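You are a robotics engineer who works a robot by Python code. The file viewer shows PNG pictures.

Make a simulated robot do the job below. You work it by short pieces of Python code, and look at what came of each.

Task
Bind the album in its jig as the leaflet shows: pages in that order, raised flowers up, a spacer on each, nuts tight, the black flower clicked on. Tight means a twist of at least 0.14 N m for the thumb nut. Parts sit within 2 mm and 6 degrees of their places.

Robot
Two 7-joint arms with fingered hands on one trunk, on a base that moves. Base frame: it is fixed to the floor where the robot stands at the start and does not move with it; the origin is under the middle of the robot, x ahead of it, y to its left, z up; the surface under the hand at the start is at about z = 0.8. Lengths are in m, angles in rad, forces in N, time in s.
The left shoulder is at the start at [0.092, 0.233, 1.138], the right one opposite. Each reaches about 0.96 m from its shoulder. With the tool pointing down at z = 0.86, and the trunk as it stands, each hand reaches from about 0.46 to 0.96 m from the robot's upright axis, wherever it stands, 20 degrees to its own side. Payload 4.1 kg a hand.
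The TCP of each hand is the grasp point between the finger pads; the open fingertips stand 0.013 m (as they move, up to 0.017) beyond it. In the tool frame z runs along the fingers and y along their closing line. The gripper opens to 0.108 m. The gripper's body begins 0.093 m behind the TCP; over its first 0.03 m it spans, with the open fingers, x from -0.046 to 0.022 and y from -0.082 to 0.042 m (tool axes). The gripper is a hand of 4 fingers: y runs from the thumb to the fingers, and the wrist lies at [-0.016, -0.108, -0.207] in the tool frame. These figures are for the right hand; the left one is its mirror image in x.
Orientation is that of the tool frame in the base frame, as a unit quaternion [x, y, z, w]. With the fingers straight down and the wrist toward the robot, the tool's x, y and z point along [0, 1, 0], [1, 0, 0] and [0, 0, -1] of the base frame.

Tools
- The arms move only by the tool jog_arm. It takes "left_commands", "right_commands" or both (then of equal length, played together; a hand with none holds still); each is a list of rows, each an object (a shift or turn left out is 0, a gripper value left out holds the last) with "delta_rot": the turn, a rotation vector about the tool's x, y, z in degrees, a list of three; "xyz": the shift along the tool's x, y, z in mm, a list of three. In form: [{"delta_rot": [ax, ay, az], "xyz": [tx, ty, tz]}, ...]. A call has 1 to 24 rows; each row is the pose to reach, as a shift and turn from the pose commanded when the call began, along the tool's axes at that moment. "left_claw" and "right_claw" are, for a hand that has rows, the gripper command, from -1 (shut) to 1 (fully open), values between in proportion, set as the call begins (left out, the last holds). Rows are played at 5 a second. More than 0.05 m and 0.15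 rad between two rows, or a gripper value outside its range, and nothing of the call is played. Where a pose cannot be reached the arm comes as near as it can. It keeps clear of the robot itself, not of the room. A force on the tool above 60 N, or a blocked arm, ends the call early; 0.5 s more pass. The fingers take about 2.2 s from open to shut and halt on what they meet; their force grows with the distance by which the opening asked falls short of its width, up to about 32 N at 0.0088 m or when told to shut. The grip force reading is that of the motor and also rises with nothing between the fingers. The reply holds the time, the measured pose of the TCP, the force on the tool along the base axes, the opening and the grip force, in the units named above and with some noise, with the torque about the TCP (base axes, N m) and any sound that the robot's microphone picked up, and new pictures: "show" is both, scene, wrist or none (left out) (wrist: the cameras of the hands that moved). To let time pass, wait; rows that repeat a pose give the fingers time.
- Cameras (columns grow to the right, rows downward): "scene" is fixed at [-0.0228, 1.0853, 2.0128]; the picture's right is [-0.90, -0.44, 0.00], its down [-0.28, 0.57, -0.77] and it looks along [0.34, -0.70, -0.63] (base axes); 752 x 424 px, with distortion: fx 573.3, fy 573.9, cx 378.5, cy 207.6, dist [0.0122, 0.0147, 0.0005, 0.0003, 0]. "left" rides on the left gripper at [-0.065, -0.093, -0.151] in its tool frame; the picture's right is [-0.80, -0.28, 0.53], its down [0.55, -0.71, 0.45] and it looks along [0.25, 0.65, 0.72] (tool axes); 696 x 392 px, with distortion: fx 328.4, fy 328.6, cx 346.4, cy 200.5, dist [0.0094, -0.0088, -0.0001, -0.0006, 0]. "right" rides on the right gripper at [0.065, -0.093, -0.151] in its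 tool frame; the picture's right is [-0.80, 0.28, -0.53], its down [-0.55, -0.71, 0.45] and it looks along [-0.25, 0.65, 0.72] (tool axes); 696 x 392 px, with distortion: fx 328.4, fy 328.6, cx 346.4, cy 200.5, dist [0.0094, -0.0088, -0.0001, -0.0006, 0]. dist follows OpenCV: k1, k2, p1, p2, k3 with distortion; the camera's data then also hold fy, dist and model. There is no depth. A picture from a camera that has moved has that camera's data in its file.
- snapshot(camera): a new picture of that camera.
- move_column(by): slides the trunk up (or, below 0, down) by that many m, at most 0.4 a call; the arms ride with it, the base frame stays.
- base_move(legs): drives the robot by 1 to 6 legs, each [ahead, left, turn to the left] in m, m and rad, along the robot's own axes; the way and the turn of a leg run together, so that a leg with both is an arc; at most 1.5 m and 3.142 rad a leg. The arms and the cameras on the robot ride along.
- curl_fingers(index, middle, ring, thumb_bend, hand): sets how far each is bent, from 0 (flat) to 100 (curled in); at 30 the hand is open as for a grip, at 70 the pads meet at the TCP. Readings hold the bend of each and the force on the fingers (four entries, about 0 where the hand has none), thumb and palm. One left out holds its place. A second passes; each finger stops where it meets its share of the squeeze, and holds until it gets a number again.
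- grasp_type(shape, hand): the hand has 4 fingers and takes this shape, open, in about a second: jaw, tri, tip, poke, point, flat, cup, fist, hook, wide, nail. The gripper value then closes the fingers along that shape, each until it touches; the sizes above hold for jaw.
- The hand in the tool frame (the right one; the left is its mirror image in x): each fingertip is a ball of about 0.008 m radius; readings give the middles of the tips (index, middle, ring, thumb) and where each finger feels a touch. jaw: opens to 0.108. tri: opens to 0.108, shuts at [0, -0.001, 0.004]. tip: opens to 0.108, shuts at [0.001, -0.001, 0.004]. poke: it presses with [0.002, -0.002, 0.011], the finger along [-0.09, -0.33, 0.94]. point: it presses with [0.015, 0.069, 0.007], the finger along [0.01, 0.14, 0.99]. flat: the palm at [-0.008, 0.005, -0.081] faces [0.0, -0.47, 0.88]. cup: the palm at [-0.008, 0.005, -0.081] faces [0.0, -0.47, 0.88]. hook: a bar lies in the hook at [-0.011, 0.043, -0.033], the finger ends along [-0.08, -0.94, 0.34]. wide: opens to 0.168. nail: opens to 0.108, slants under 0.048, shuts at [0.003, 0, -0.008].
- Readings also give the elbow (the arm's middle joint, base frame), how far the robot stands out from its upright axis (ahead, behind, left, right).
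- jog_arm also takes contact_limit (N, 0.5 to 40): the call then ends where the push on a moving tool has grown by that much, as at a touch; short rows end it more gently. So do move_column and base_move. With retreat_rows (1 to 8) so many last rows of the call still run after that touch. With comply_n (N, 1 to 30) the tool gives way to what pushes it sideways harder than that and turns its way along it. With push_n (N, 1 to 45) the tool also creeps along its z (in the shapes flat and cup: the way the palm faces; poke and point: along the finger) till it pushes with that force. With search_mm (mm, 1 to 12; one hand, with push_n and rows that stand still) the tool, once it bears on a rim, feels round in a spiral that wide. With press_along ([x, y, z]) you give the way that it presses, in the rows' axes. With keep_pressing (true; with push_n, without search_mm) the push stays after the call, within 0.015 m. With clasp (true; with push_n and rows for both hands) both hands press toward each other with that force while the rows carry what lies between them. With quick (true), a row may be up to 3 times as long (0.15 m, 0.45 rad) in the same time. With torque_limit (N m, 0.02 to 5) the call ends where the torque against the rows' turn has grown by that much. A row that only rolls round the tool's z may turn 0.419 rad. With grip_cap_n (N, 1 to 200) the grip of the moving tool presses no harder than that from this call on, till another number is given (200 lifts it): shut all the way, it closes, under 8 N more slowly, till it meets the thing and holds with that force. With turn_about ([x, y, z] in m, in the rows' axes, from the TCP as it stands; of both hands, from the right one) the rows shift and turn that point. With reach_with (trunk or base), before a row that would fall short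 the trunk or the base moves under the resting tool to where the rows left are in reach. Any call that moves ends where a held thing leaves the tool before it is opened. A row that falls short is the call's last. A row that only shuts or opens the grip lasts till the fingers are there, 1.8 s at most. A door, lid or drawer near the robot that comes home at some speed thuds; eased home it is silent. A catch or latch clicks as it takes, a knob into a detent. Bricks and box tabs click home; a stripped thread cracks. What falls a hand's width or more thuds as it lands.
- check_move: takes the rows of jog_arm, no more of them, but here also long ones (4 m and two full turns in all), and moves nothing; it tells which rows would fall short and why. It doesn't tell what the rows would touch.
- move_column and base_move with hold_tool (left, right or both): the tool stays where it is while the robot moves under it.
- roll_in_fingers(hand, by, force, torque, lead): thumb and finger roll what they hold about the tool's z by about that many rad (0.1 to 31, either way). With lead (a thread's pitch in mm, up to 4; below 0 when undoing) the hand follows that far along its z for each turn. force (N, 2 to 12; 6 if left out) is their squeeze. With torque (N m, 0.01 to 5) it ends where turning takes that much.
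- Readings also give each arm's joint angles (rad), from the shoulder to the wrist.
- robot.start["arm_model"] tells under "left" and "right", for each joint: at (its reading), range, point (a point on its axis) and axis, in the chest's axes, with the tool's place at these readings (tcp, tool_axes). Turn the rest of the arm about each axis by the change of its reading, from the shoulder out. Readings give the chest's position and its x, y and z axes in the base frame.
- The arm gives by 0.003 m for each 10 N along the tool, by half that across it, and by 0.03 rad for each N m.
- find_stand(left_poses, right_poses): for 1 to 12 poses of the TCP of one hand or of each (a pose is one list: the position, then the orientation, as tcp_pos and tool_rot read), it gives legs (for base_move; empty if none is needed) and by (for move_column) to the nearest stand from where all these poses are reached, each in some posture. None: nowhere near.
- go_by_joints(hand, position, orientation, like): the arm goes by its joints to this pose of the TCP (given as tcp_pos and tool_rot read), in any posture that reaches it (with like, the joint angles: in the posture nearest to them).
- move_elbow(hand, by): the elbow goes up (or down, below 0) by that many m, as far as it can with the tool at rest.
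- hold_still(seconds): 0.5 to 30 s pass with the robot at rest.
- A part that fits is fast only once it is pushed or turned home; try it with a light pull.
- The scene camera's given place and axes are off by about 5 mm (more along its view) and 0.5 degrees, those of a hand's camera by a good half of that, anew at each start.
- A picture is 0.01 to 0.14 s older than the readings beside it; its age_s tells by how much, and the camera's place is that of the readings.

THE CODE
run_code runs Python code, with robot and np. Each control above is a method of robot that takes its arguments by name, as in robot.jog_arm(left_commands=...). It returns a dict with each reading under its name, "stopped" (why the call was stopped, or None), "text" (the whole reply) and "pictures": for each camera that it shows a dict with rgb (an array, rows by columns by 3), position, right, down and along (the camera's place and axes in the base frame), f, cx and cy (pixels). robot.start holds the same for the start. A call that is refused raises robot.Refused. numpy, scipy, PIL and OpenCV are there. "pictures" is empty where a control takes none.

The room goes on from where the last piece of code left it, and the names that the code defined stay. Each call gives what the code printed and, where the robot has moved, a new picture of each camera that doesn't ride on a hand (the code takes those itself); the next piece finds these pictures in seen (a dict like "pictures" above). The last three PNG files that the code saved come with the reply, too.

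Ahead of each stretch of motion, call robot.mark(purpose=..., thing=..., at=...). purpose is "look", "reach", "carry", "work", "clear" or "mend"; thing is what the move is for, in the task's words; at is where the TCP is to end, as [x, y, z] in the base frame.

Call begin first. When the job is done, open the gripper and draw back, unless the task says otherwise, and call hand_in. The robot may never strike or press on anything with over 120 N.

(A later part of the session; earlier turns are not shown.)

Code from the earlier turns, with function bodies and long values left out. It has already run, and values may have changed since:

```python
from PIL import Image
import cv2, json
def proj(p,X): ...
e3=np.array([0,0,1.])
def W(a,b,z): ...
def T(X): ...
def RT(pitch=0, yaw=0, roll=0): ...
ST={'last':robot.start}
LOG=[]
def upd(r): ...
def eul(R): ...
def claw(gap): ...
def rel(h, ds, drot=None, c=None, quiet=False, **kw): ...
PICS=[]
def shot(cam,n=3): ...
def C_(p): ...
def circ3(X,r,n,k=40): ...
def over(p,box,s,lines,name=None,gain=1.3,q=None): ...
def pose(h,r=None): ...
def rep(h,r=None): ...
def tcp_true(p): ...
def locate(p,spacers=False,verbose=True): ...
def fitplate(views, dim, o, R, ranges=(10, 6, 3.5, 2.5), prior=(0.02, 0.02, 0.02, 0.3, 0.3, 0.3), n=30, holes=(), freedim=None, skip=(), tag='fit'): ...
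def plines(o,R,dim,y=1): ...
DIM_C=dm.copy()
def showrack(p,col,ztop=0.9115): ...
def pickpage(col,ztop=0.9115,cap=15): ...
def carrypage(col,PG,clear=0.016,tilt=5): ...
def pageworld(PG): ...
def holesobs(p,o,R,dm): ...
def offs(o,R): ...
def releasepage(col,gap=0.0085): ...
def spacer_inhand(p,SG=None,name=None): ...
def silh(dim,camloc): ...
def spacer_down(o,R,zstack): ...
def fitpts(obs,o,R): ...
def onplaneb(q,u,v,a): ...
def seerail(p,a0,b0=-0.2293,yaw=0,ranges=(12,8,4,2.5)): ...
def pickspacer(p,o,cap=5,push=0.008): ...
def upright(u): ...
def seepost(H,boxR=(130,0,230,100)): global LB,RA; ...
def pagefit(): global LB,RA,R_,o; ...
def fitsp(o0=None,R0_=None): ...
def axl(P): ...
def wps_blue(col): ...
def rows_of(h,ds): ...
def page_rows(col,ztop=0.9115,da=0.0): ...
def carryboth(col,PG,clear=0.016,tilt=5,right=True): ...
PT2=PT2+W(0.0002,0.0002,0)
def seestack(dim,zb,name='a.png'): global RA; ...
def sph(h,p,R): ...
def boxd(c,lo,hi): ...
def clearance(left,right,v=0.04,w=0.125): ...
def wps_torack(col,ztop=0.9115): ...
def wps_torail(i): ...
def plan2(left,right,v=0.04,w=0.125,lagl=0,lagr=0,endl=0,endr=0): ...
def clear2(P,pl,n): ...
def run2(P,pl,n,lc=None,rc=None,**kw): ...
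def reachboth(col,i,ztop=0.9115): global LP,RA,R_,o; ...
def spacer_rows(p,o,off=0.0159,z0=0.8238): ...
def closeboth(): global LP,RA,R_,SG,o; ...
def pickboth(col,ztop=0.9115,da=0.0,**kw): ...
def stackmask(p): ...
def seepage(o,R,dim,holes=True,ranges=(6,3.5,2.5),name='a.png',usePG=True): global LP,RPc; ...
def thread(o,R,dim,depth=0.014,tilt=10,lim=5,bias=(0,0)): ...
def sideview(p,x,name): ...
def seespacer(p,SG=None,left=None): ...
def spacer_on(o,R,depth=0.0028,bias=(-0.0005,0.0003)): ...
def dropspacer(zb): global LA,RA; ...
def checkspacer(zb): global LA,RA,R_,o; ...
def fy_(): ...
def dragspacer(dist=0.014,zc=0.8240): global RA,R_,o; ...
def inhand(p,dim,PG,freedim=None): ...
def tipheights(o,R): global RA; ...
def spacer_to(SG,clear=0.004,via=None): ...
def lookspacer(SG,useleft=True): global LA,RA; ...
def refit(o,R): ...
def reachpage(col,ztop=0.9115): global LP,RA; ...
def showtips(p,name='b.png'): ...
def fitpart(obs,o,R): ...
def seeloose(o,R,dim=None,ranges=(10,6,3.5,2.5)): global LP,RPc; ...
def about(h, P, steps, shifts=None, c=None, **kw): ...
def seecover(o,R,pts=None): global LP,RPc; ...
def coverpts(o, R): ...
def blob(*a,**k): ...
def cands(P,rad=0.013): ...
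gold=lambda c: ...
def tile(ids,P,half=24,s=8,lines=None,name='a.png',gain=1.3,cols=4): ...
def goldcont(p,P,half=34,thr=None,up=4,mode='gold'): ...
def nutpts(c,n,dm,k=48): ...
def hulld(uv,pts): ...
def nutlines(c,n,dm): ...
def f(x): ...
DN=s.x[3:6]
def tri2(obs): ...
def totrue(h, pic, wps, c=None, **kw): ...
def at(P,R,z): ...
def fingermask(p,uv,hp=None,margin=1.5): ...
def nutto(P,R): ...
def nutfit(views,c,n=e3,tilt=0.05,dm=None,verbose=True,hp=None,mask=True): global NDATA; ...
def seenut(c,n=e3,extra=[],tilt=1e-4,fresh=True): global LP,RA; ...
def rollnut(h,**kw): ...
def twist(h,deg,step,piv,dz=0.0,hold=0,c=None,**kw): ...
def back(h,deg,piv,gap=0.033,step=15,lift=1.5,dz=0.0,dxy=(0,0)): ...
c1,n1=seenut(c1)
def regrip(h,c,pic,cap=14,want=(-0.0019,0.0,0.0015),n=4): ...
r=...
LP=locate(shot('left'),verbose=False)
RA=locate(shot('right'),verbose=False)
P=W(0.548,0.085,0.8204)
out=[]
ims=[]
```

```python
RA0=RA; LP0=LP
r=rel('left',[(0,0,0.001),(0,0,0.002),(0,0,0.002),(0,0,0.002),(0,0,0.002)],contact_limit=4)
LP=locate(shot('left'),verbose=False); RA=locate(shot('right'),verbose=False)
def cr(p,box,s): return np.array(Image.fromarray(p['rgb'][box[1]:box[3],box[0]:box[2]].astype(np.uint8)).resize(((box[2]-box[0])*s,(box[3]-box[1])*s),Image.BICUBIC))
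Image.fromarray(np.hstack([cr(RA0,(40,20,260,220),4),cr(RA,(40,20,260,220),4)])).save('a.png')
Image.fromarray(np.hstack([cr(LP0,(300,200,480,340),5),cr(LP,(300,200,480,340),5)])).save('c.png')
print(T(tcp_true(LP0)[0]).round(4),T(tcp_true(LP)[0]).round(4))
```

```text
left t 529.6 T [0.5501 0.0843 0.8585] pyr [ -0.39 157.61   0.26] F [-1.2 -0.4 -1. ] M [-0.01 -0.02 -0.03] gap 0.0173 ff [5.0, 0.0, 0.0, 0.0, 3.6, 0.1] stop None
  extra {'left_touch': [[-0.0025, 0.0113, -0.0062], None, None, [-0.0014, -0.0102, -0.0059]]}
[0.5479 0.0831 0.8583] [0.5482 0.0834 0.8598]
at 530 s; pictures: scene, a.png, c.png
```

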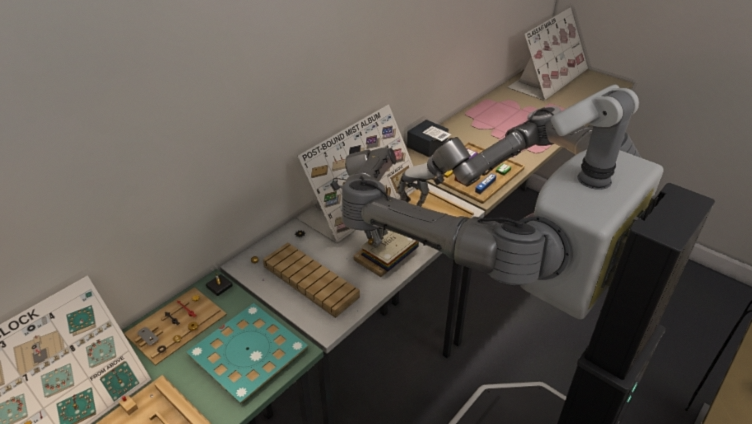

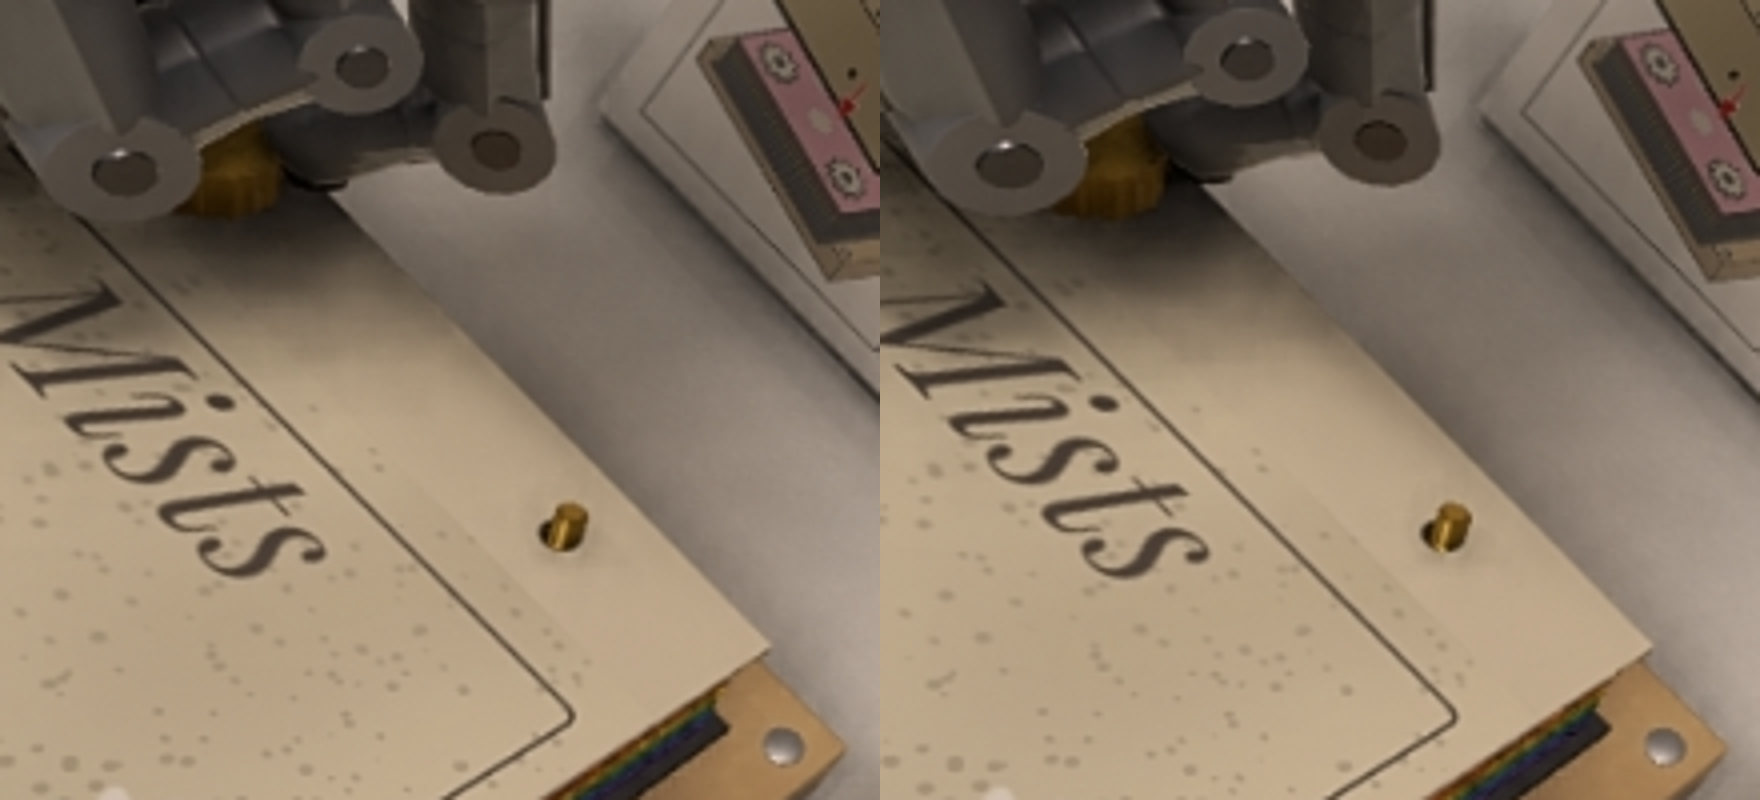

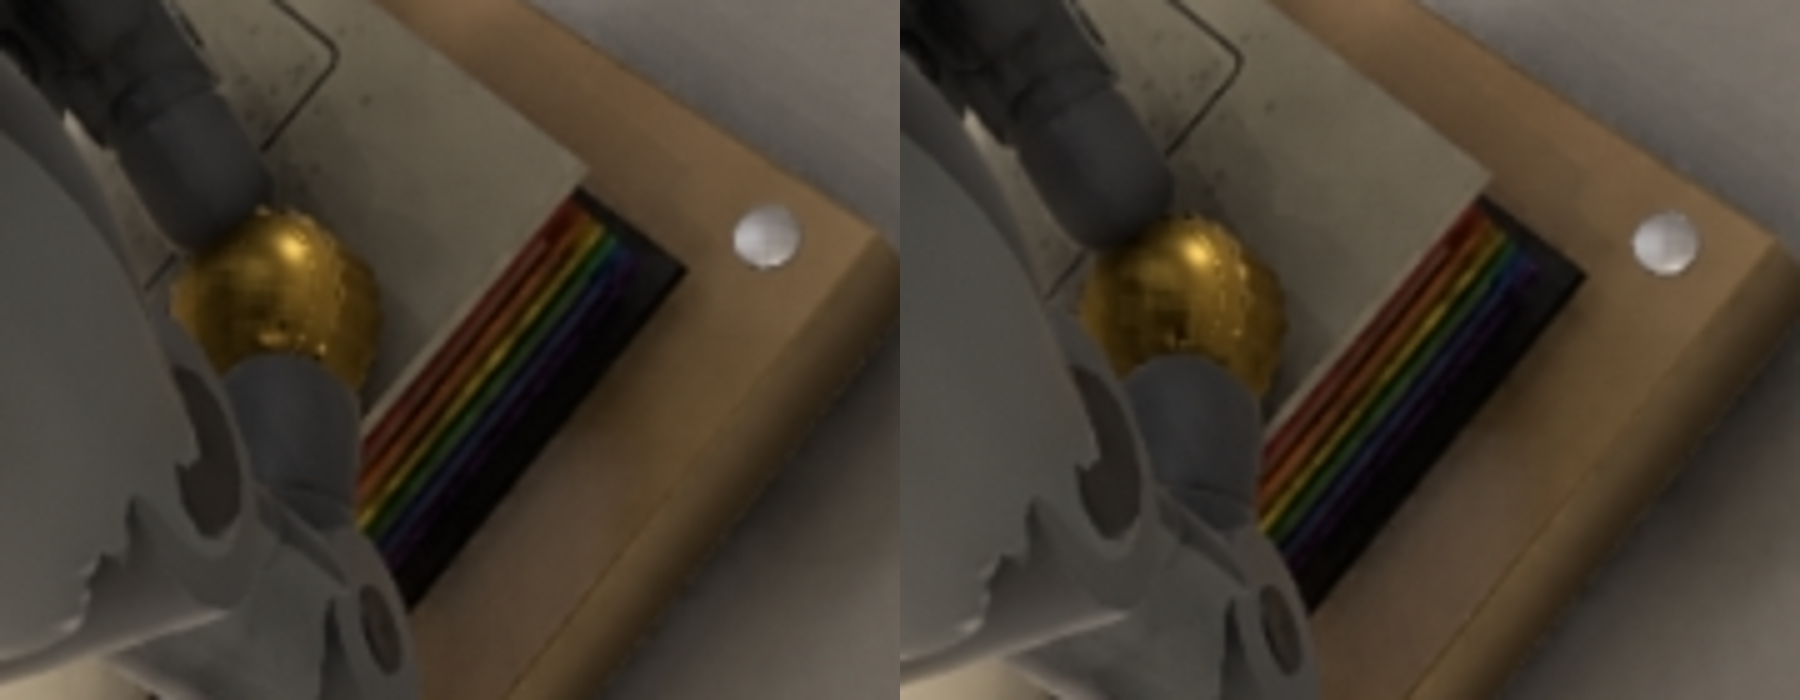

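```python
r=back('left',160,(-0.0018,0.0002),step=16,lift=0.0,dz=0.5)
c1,n1=seenut(c1)
o,R_,dm,st=fitplate([(RA,C_(RA),None)],DIM_C,W(0.5475,0.0465,0.8533),RT(90,-1.2,0),ranges=(2.5,1.5),prior=(.002,.001,.002,.02,.02,.02))
print('cover',T(o).round(4),eul(R_),st)
over(RA,(0,0,400,300),3,plines(o,R_,DIM_C)+[(circ3(PT2,.0015,e3),(255,0,0))],'c.png');
```

```text
left t 534.0 T [0.5519 0.0882 0.8578] pyr [  0.45 -42.22  -0.33] F [-0.2  0.9  0. ] M [-0.05  0.01  0.  ] gap 0.0337 ff [0.0, 0.0, 0.1, 0.1, 0.0, 0.0] stop None
nut [0.5487 0.0856 0.8554] axis [-0. -0.] inl [(123, 154), (147, 171)]
in tool [-4.  -0.8  2.3] [-0.2  0.4] tcp [0.5519 0.088  0.8577]
cover [0.5477 0.0463 0.8529] [89.94 -1.24 -0.2 ] [(60, 60, 0.09)]
at 534 s; pictures: scene, a.png, c.png
```

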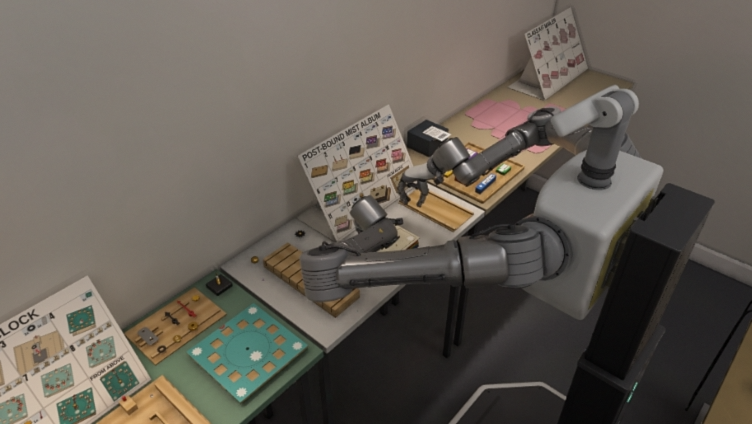

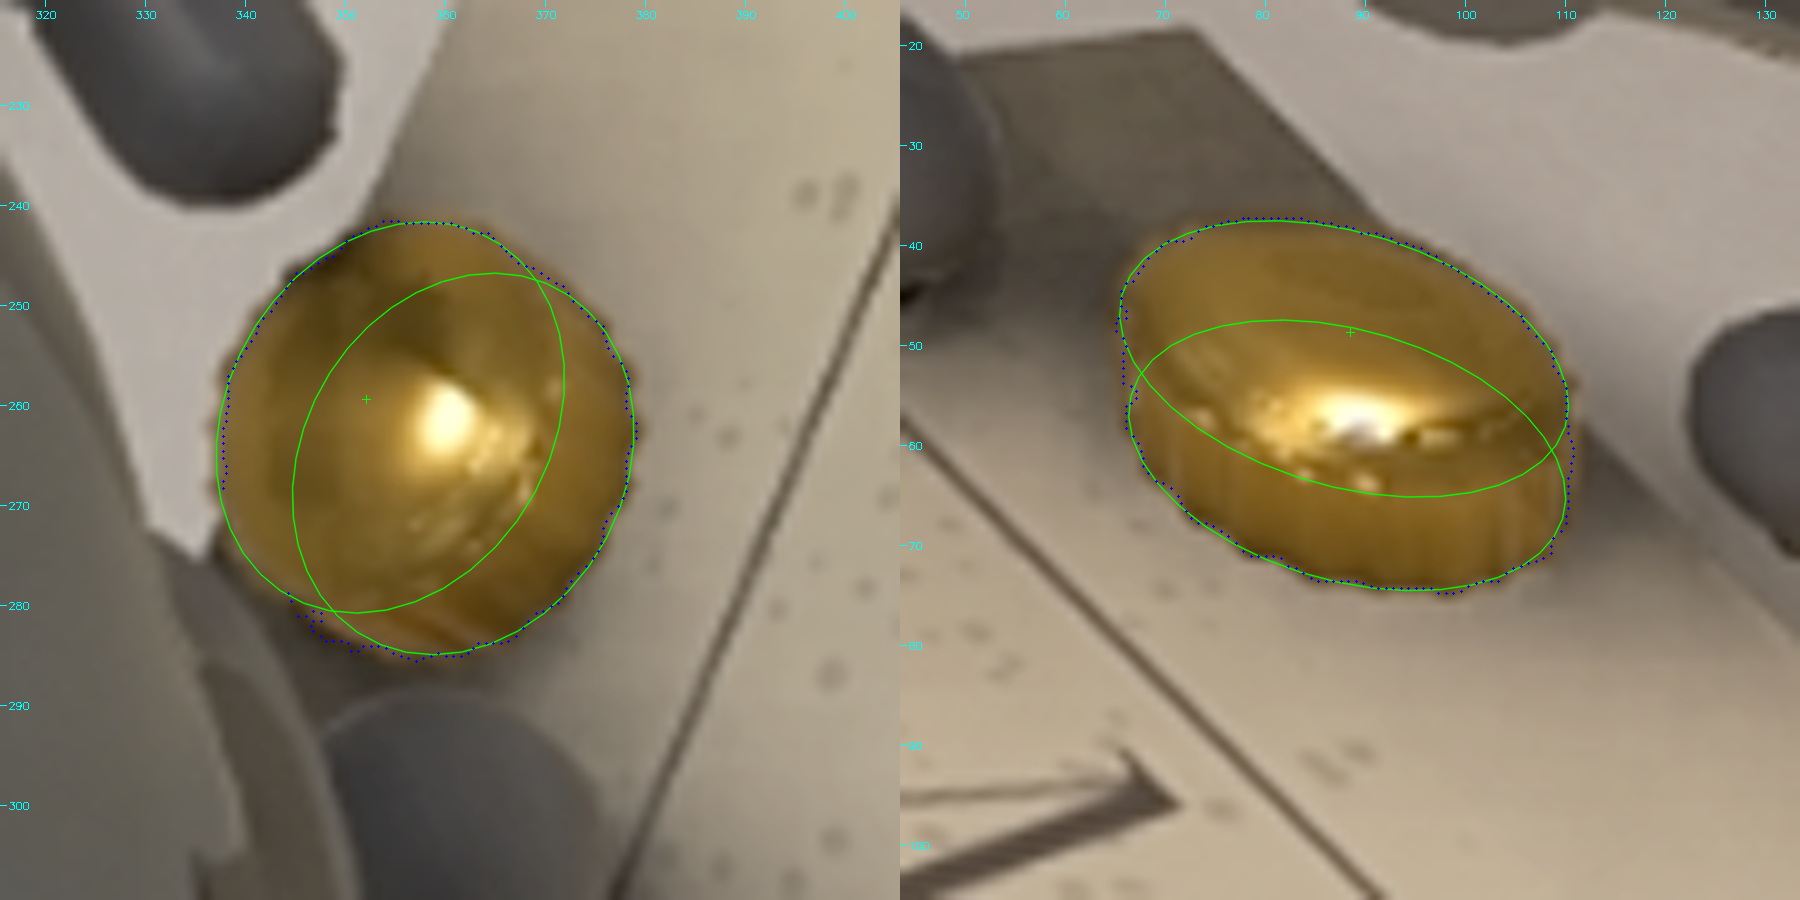

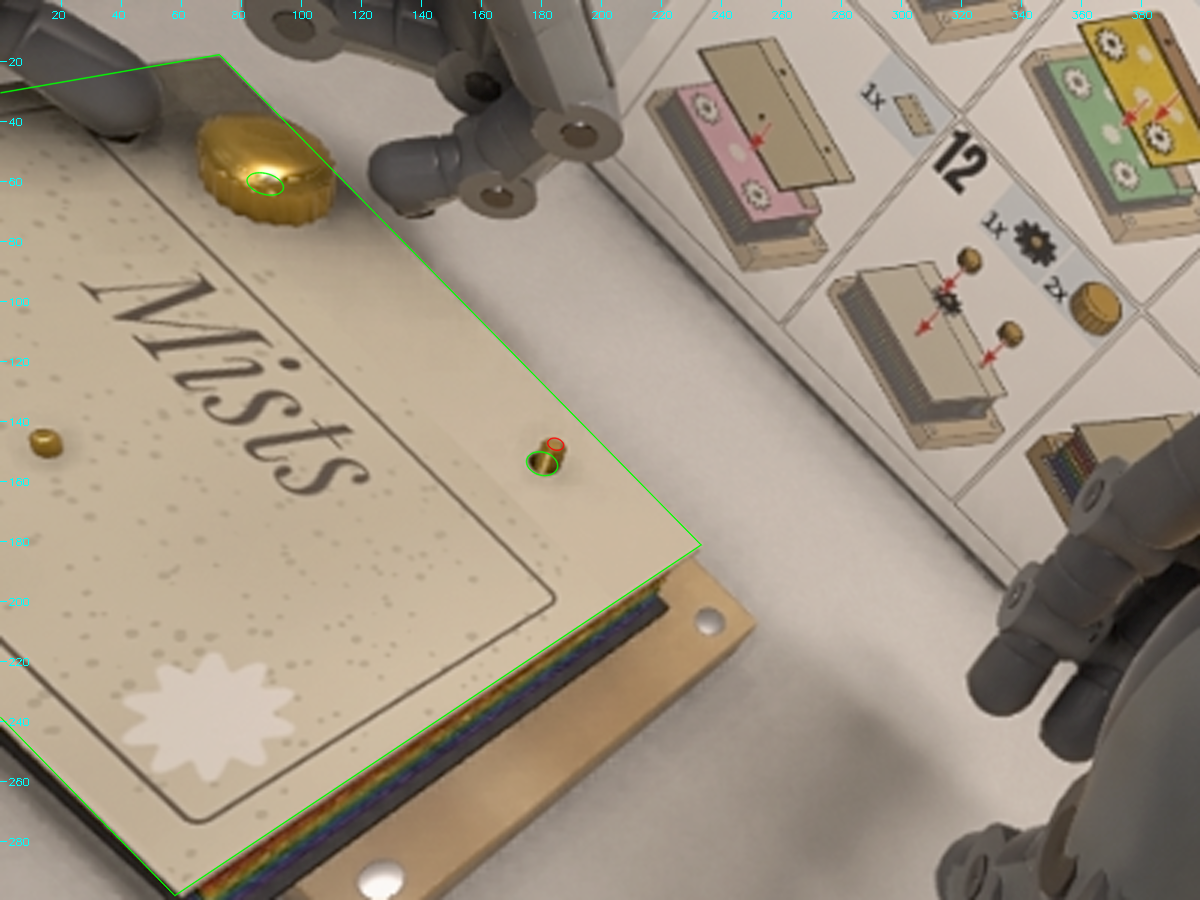

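```python
r=regrip('left',c1,LP,cap=16,want=(-0.0019,0.0,0.0018),n=7)
if abs(r['left_finger_gap']-0.0165)<0.003 and np.linalg.norm(r['left_contact_force'])<5:
    r=twist('left',160,8,(-0.0018,0.0002),dz=0.3,torque_limit=0.12)
LP=locate(shot('left'),verbose=False); RA=locate(shot('right'),verbose=False)
Image.fromarray(np.vstack([LP['rgb'],RA['rgb']]).astype(np.uint8)).resize((1392,1568),Image.BICUBIC).save('b.png')
```

```text
left t 535.8 T [0.5504 0.0873 0.8593] pyr [  0.61 -42.48  -0.23] F [-0.   0.3  1.2] M [-0.01  0.02 -0.06] gap 0.0167 ff [12.6, 0.0, 0.0, 0.0, 13.3, 0.0] stop None
  extra {'left_touch': [[-0.0011, 0.0108, -0.0054], None, None, [-0.0029, -0.01, -0.0054]]}
[-2.1 -0.8  0.5] [[-0.0021, 0.0161, -0.0081], [0.0089, -0.0037, -0.0597], [0.0276, -0.007, -0.0676], [-0.0013, -0.0149, -0.0089]] [[-0.0011, 0.0108, -0.0054], None, None, [-0.0029, -0.01, -0.0054]]
left t 541.9 T [0.5501 0.0842 0.8619] pyr [5.000e-02 1.722e+02 5.000e-01] F [2.4 0.7 0.7] M [0.03 0.04 0.  ] gap 0.0154 ff [11.1, 0.0, 0.0, 0.0, 14.3, 0.0] stop stopped in row 19 (left hand): the torque grew by the amount asked; the commanded pose is now the measured one
  extra {'left_touch': [[-0.0018, 0.0107, -0.0028], None, None, [-0.0004, -0.0108, -0.0026]], 'stopped in row 19 (left hand)': 'the torque grew by the amount asked; the commanded pose is now the measured one'}
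["left joints allow a turn about the tool's z of: [1.047, -1.92]", 'stopped in row 19 (left hand): the torque grew by the amount asked; the commanded pose is now the measured one']
at 542 s; pictures: scene, b.png
```

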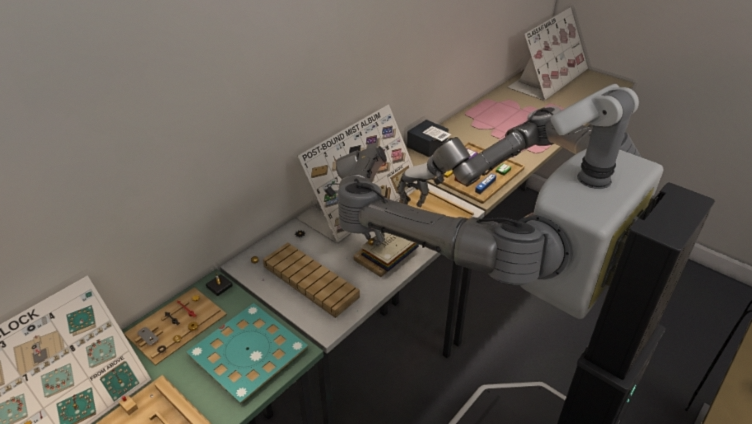

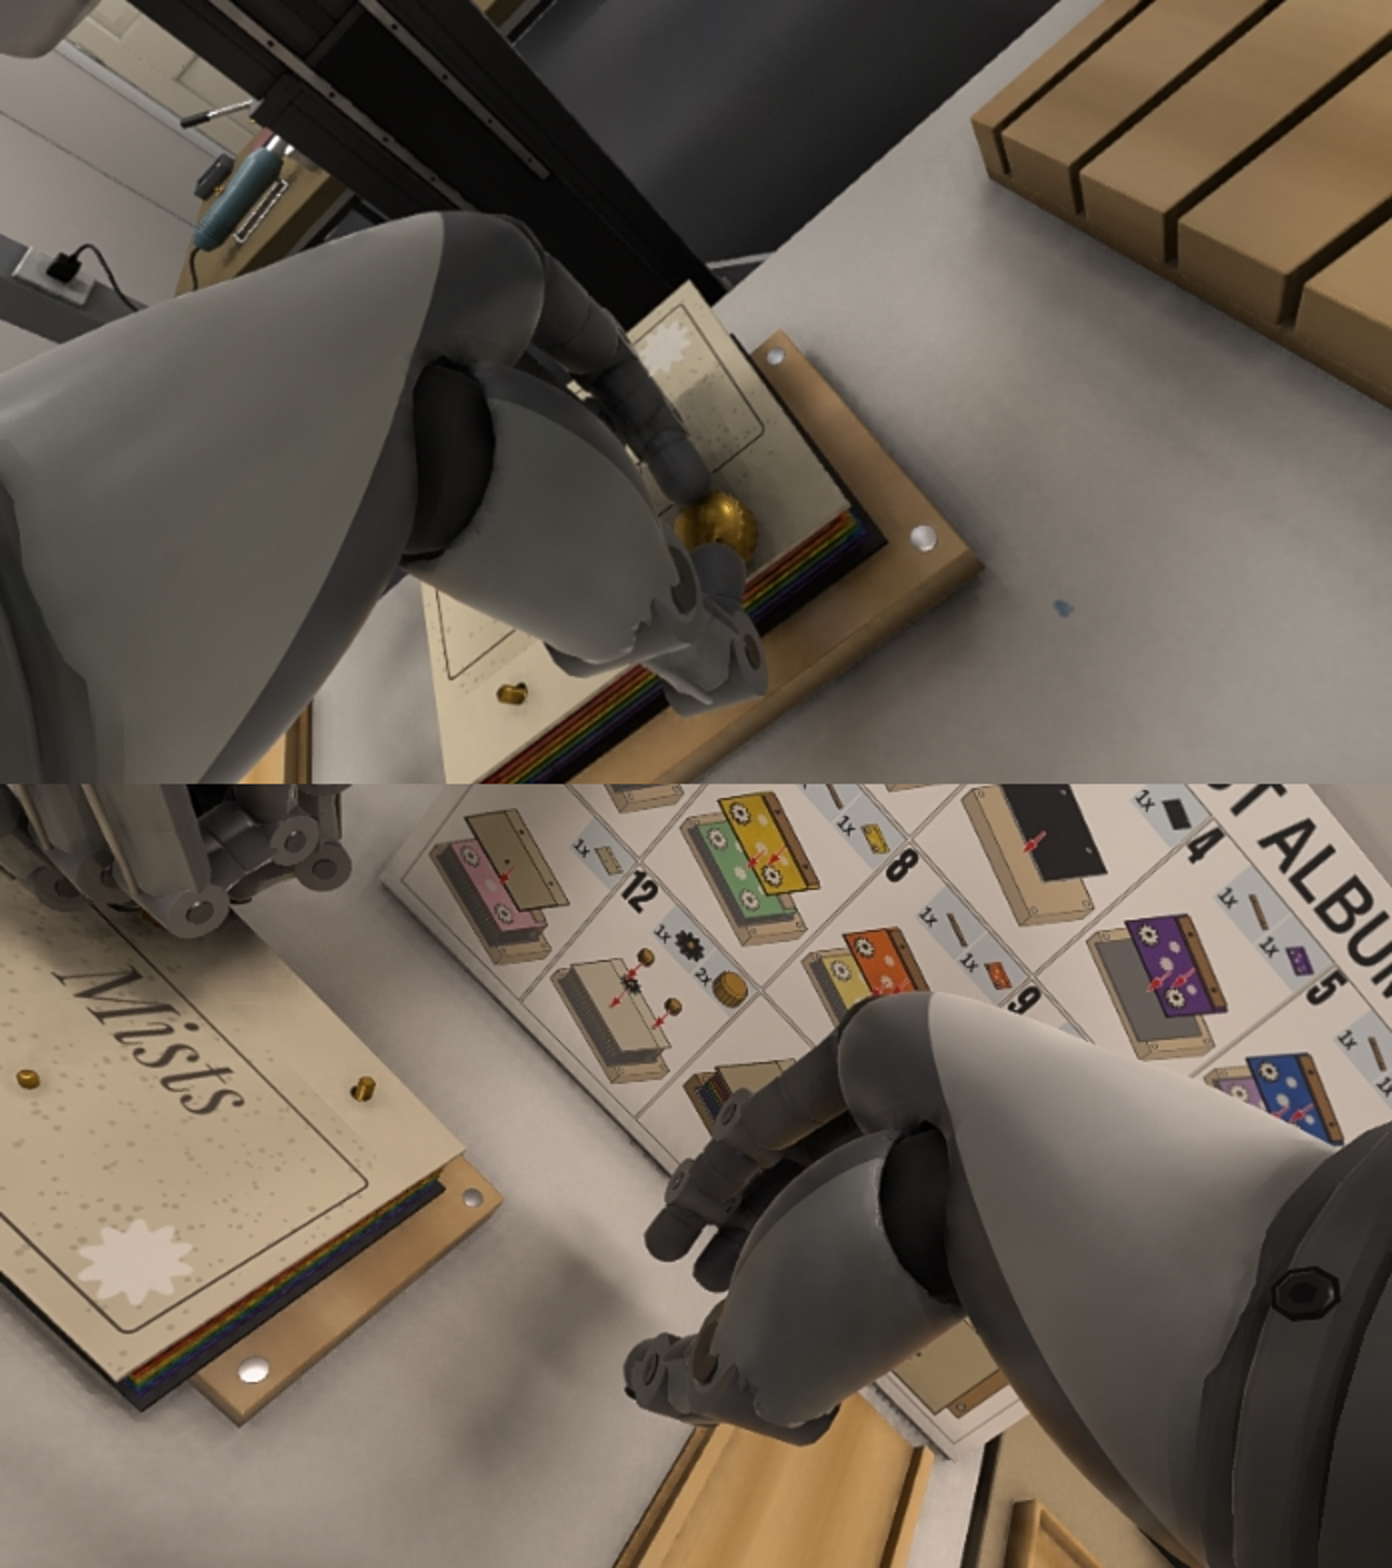

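```python
r=robot.snapshot(camera='left'); print([k for k in r.keys()]); print(r['text'][:400])
cc,nn=nutfit([LP],c1,e3,1e-4)
tp,tR=tcp_true(LP); print('tcp',T(tp).round(4),'nut in tool',(tR.T@(cc-tp)*1000).round(1),(tR.T@(c1-tp)*1000).round(1))
u,v=np.round(proj(C_(LP),cc)[0]).astype(int)
over(LP,(u-45,v-45,u+45,v+45),10,nutlines(cc,nn,DN),'a.png');
print([ (l['t'],l['left_moment'],l['left_contact_force']) for l in LOG[-12:] if 'left_moment' in l])
M=np.array([l['right_moment'] for l in LOG[-200:] if 'right_moment' in l and l['t']>400]); print(M.mean(0),M.std(0),len(M))
```

```text
['stopped', 'text', 'taken', 'pictures']
taken
nut [0.5503 0.0859 0.8587] axis [0. 0.] inl [(73, 108)]
tcp [0.5485 0.0837 0.8629] nut in tool [-2.5 -1.5  4.2] [-2.   0.1  7.5]
[(508.5, [0.05, -0.04, 0.02], [0.8, 0.6, 2.1]), (510.5, [0.01, -0.02, 0.0], [1.8, 0.3, -0.6]), (514.6, [-0.04, -0.02, 0.01], [1.8, 0.0, 0.8]), (517.2, [-0.03, 0.0, 0.04], [1.9, 3.2, 2.3]), (517.8, [-0.06, 0.03, 0.05], [1.3, 2.5, 1.3]), (522.1, [0.0, -0.02, 0.01], [0.6, 0.1, -1.0]), (523.3, [-0.02, 0.01, 0.01], [0.8, 0.6, 1.2]), (528.1, [-0.01, 0.0, 0.02], [1.1, -1.4, 0.9]), (529.6, [-0.02, -0.02, -0.03], [-0.2, 0.1, -1.4]), (534.0, [-0.05, 0.02, 0.0], [0.0, 0.9, 0.0]), (535.8, [0.0, 0.02, -0.06], [0.9, 1.0, 3.1]), (541.9, [0.04, 0.03, 0.0], [2.5, 0.0, 0.7])]
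[-0.0065625 -0.001875   0.005    ] [0.02159418 0.01703627 0.01903943] 32
at 542 s; pictures: a.png
```

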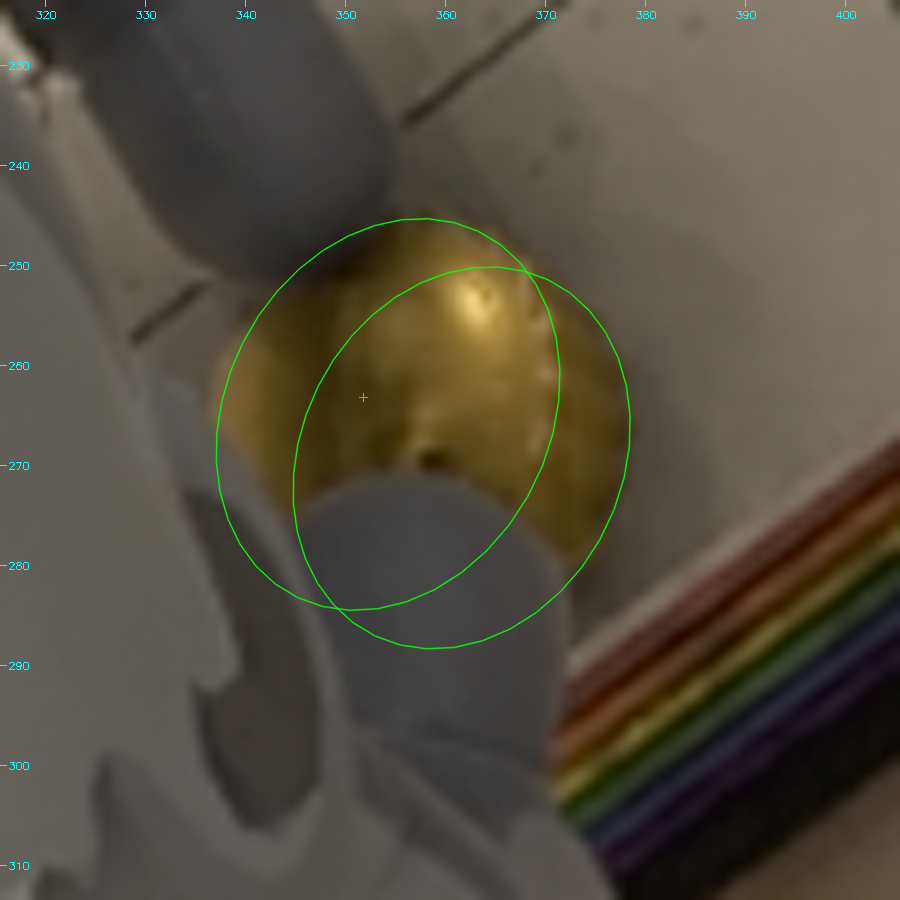

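```python
r=rel('left',[(0,0,0),(0,0,-0.002),(0,0,-0.0045),(0,0,-0.0055)],c=claw(0.028))
r=rel('left',[(0,0,0)]*7,c=-1,grip_cap_n=22,push_n=1.5)
print(r['left_fingertips'])
LP=locate(shot('left'),verbose=False); tp,tR=tcp_true(LP); print('tcp',T(tp).round(4),'nut in tool',(tR.T@(c1-tp)*1000).round(1))
u,v=np.round(proj(C_(LP),c1)[0]).astype(int)
over(LP,(u-45,v-45,u+45,v+45),10,nutlines(c1,e3,DN),'a.png');
```

```text
left t 543.7 T [0.549  0.0817 0.8571] pyr [1.0000e-02 1.7232e+02 4.2000e-01] F [-0.9  0.3  4.9] M [0.04 0.11 0.05] gap 0.0287 ff [0.6, 0.1, 0.0, 0.1, 0.1, 0.2] stop None
  extra {'left_touch': [[-0.0051, 0.0183, 0.0], None, None, None]}
left t 547.8 T [0.5503 0.0834 0.8603] pyr [1.0000e-02 1.7224e+02 4.8000e-01] F [-1.5 -0.3  2.3] M [ 0.01  0.08 -0.03] gap 0.0132 ff [20.8, 0.1, 0.1, 0.1, 17.5, 0.0] stop None
  extra {'left_touch': [[-0.0027, 0.0088, -0.0037], None, None, [-0.0002, -0.0118, -0.0018]]}
[[-0.0019, 0.0127, -0.0086], [0.0089, -0.0015, -0.0628], [0.0271, -0.0057, -0.0707], [-0.001, -0.0171, -0.0087]]
tcp [0.5474 0.0839 0.8622] nut in tool [-1.9 -1.   6.8]
at 548 s; pictures: scene, a.png
```

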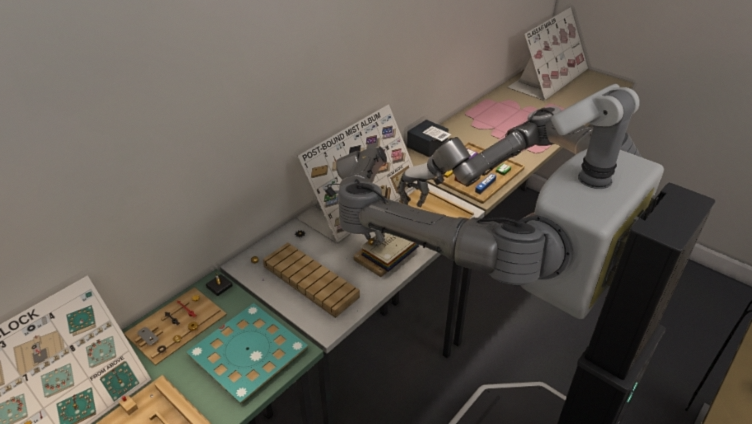

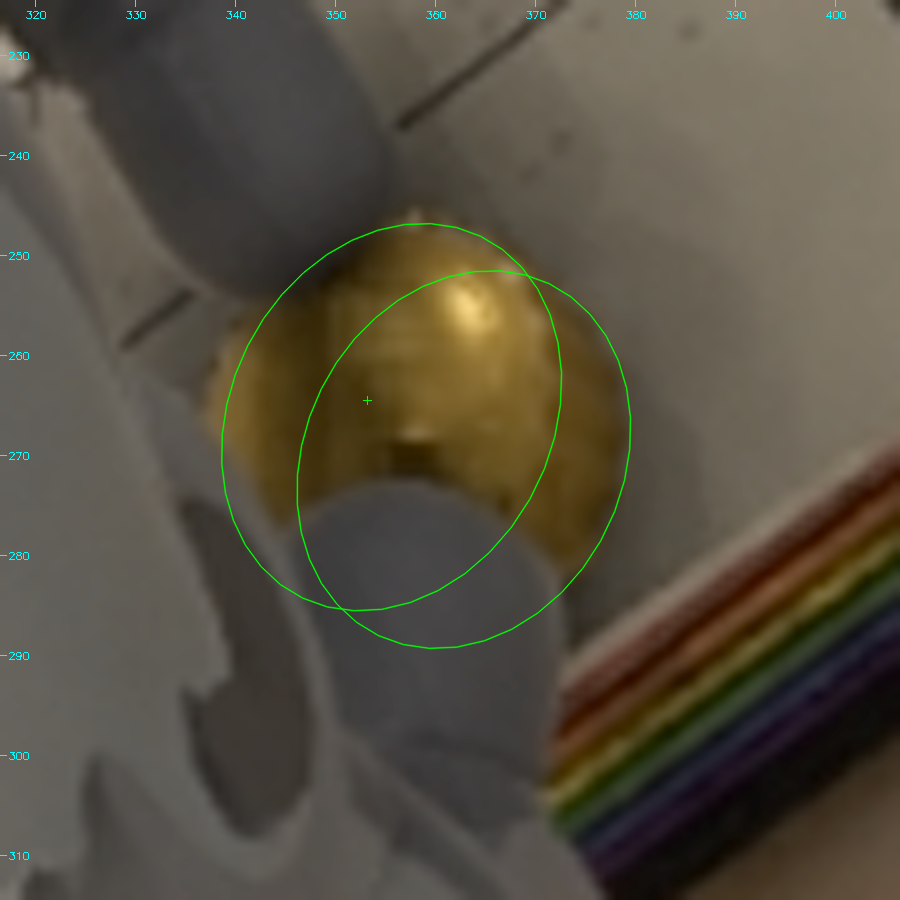

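```python
r=twist('left',33,3,(-0.0015,-0.001),dz=0.6,hold=2,torque_limit=0.22)
print(r['left_fingertips'],r['left_moment'])
LP0=LP; LP=locate(shot('left'),verbose=False); RA=locate(shot('right'),verbose=False)
Image.fromarray(np.hstack([cr(LP0,(300,200,420,320),7),cr(LP,(300,200,420,320),7)])).save('a.png')
Image.fromarray(cr(RA,(0,0,400,320),3)).save('c.png')
```

```text
left t 552.5 T [0.5481 0.0825 0.8609] pyr [ -0.3  139.51   0.34] F [-2.7 -3.6  7.4] M [0.05 0.02 0.18] gap 0.0138 ff [21.9, 0.0, 0.0, 0.2, 18.8, 0.0] stop None
  extra {'left_touch': [[-0.0009, 0.01, -0.0017], None, None, [0.0013, -0.01, -0.0016]]}
["left joints allow a turn about the tool's z of: [0.524, -2.443]"]
[[-0.0023, 0.0136, -0.0068], [0.0089, -0.0015, -0.0628], [0.0271, -0.0057, -0.0707], [-0.0009, -0.0163, -0.0086]] [0.05, 0.01, 0.18]
at 552 s; pictures: scene, a.png, c.png
```

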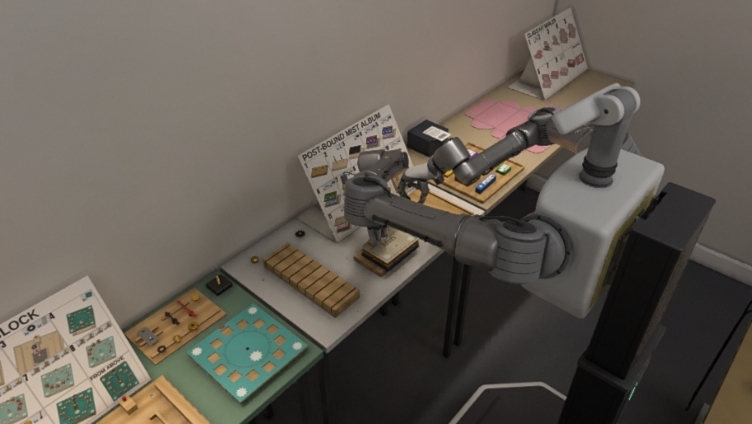

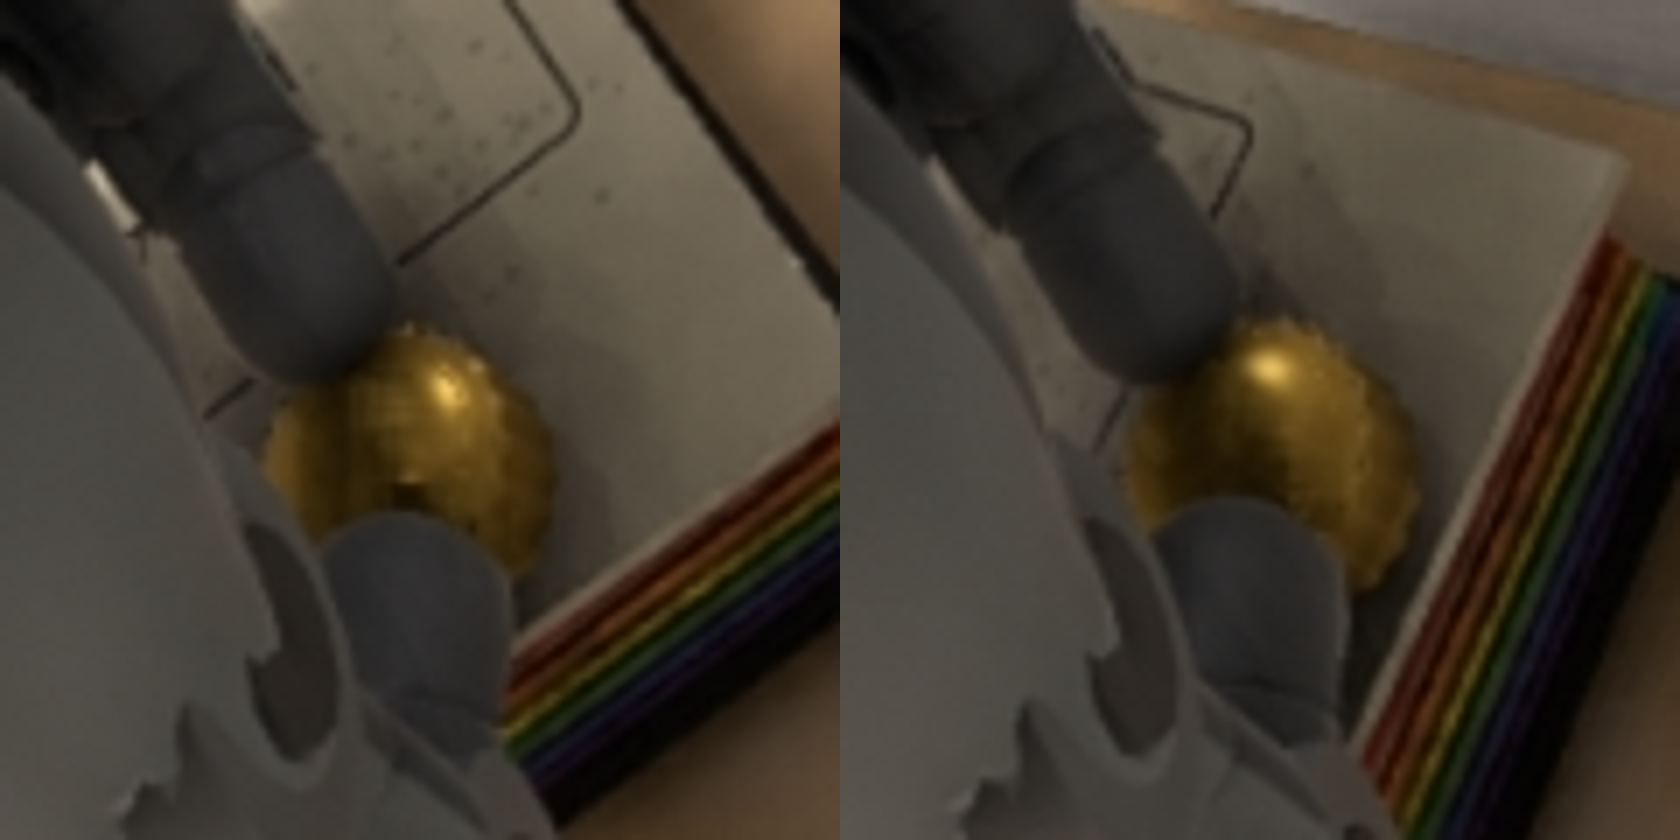

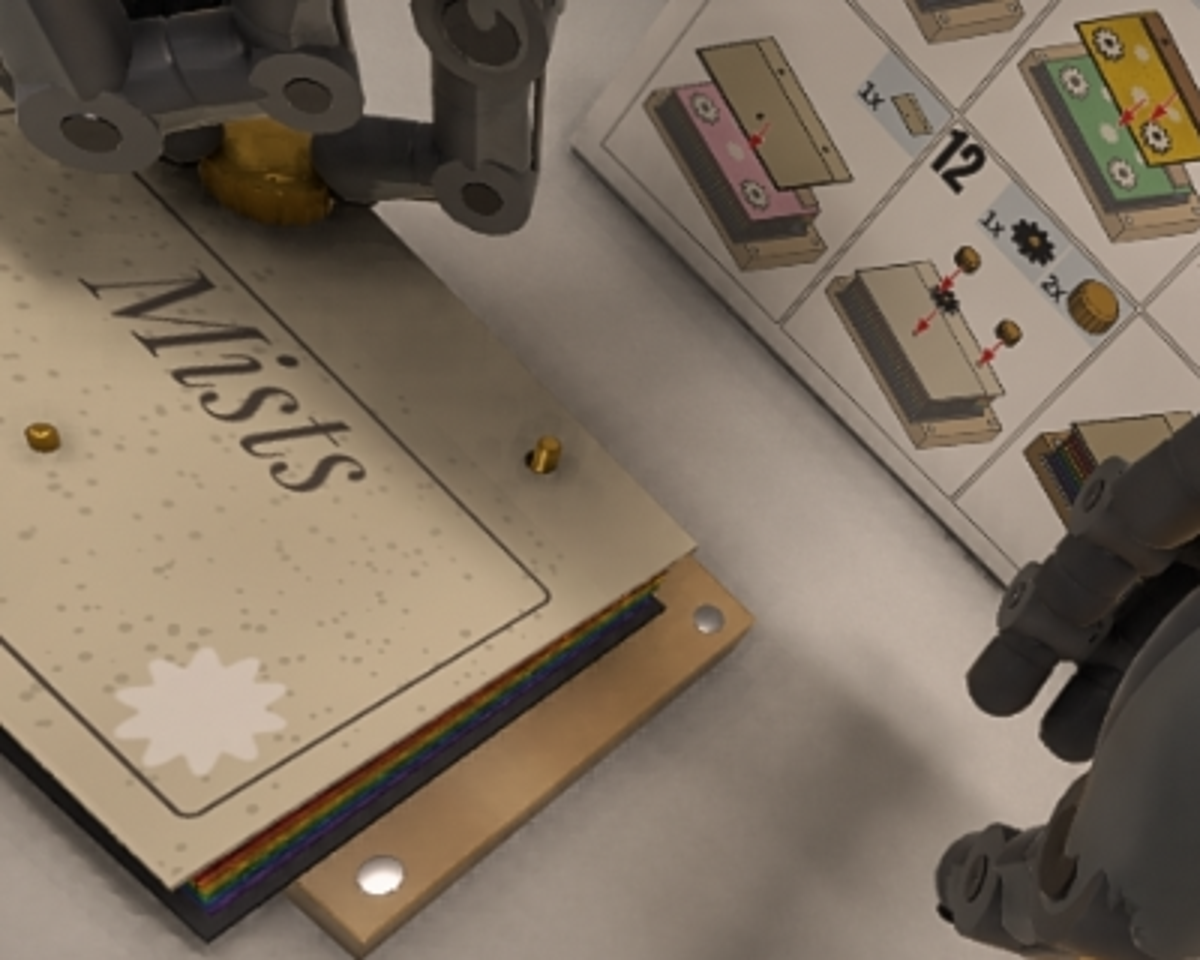

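```python
def readM(h,n=3):
    Ms=[];Fs=[]
    for i in range(n):
        r=upd(robot.hold_still(seconds=0.5)); Ms.append(r[h+'_moment']); Fs.append(r[h+'_mean force'])
    print('Mz',[m[2] for m in Ms],'M',T(np.mean(Ms,0)).round(3),'F',T(np.mean(Fs,0)).round(1),'ff',r[h+'_finger forces'],r.get(h+'_touch')); return np.mean(Ms,0),np.mean(Fs,0)
M,F=readM('left',3)
p,R=pose('left'); off=R@np.array([-0.0005,0,0.002]); print('about nut axis',M[2]-np.cross(off,F)[2])
```

```text
Mz [0.2, 0.21, 0.18] M [0.116 0.069 0.197] F [-2.6 -3.3  7.5] ff [22.3, 0.1, 0.0, 0.0, 19.4, 0.0] [[-0.0005, 0.0102, -0.0026], None, None, [0.0013, -0.0101, -0.0023]]
about nut axis 0.19679935666254172
at 554 s; pictures: scene
```

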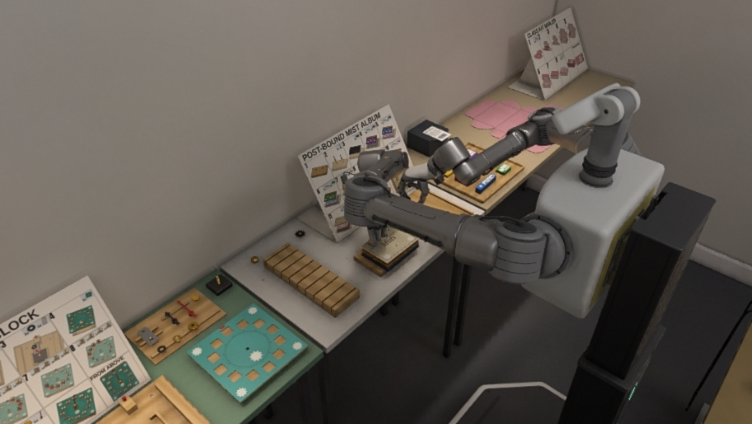

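```python
print('true tcp',T(tcp_true(LP)[0]).round(4))
r=twist('left',8,2,(-0.0005,0.0),dz=-1.0,hold=2,torque_limit=0.08)
M,F=readM('left',2); print(ST['last']['left_fingertips'])
LP0=LP; LP=locate(shot('left'),verbose=False); RA=locate(shot('right'),verbose=False)
print('true tcp',T(tcp_true(LP)[0]).round(4))
Image.fromarray(np.hstack([cr(LP0,(300,200,420,320),7),cr(LP,(300,200,420,320),7)])).save('a.png')
Image.fromarray(cr(RA,(0,0,200,120),8)).save('c.png')
```

```text
true tcp [0.546  0.0835 0.8627]
left t 556.1 T [0.5478 0.0824 0.8613] pyr [ -0.14 131.52   0.4 ] F [-2.6 -4.4  4.6] M [0.09 0.06 0.18] gap 0.0131 ff [21.5, 0.0, 0.0, 0.0, 18.6, 0.0] stop None
  extra {'left_touch': [[-0.0012, 0.0116, -0.0011], None, None, [-0.0008, -0.0101, -0.0017]]}
["left joints allow a turn about the tool's z of: [0.349, -2.618]"]
Mz [0.2, 0.23] M [0.096 0.067 0.215] F [-2.7 -4.5  5.7] ff [21.5, 0.0, 0.0, 0.0, 18.6, 0.0] [[-0.0014, 0.0108, -0.0016], None, None, [-0.001, -0.0103, -0.0021]]
[[-0.0023, 0.0136, -0.0068], [0.0089, -0.0015, -0.0628], [0.0271, -0.0057, -0.0707], [-0.0012, -0.0159, -0.0095]]
true tcp [0.5458 0.083  0.863 ]
at 557 s; pictures: scene, a.png, c.png
```

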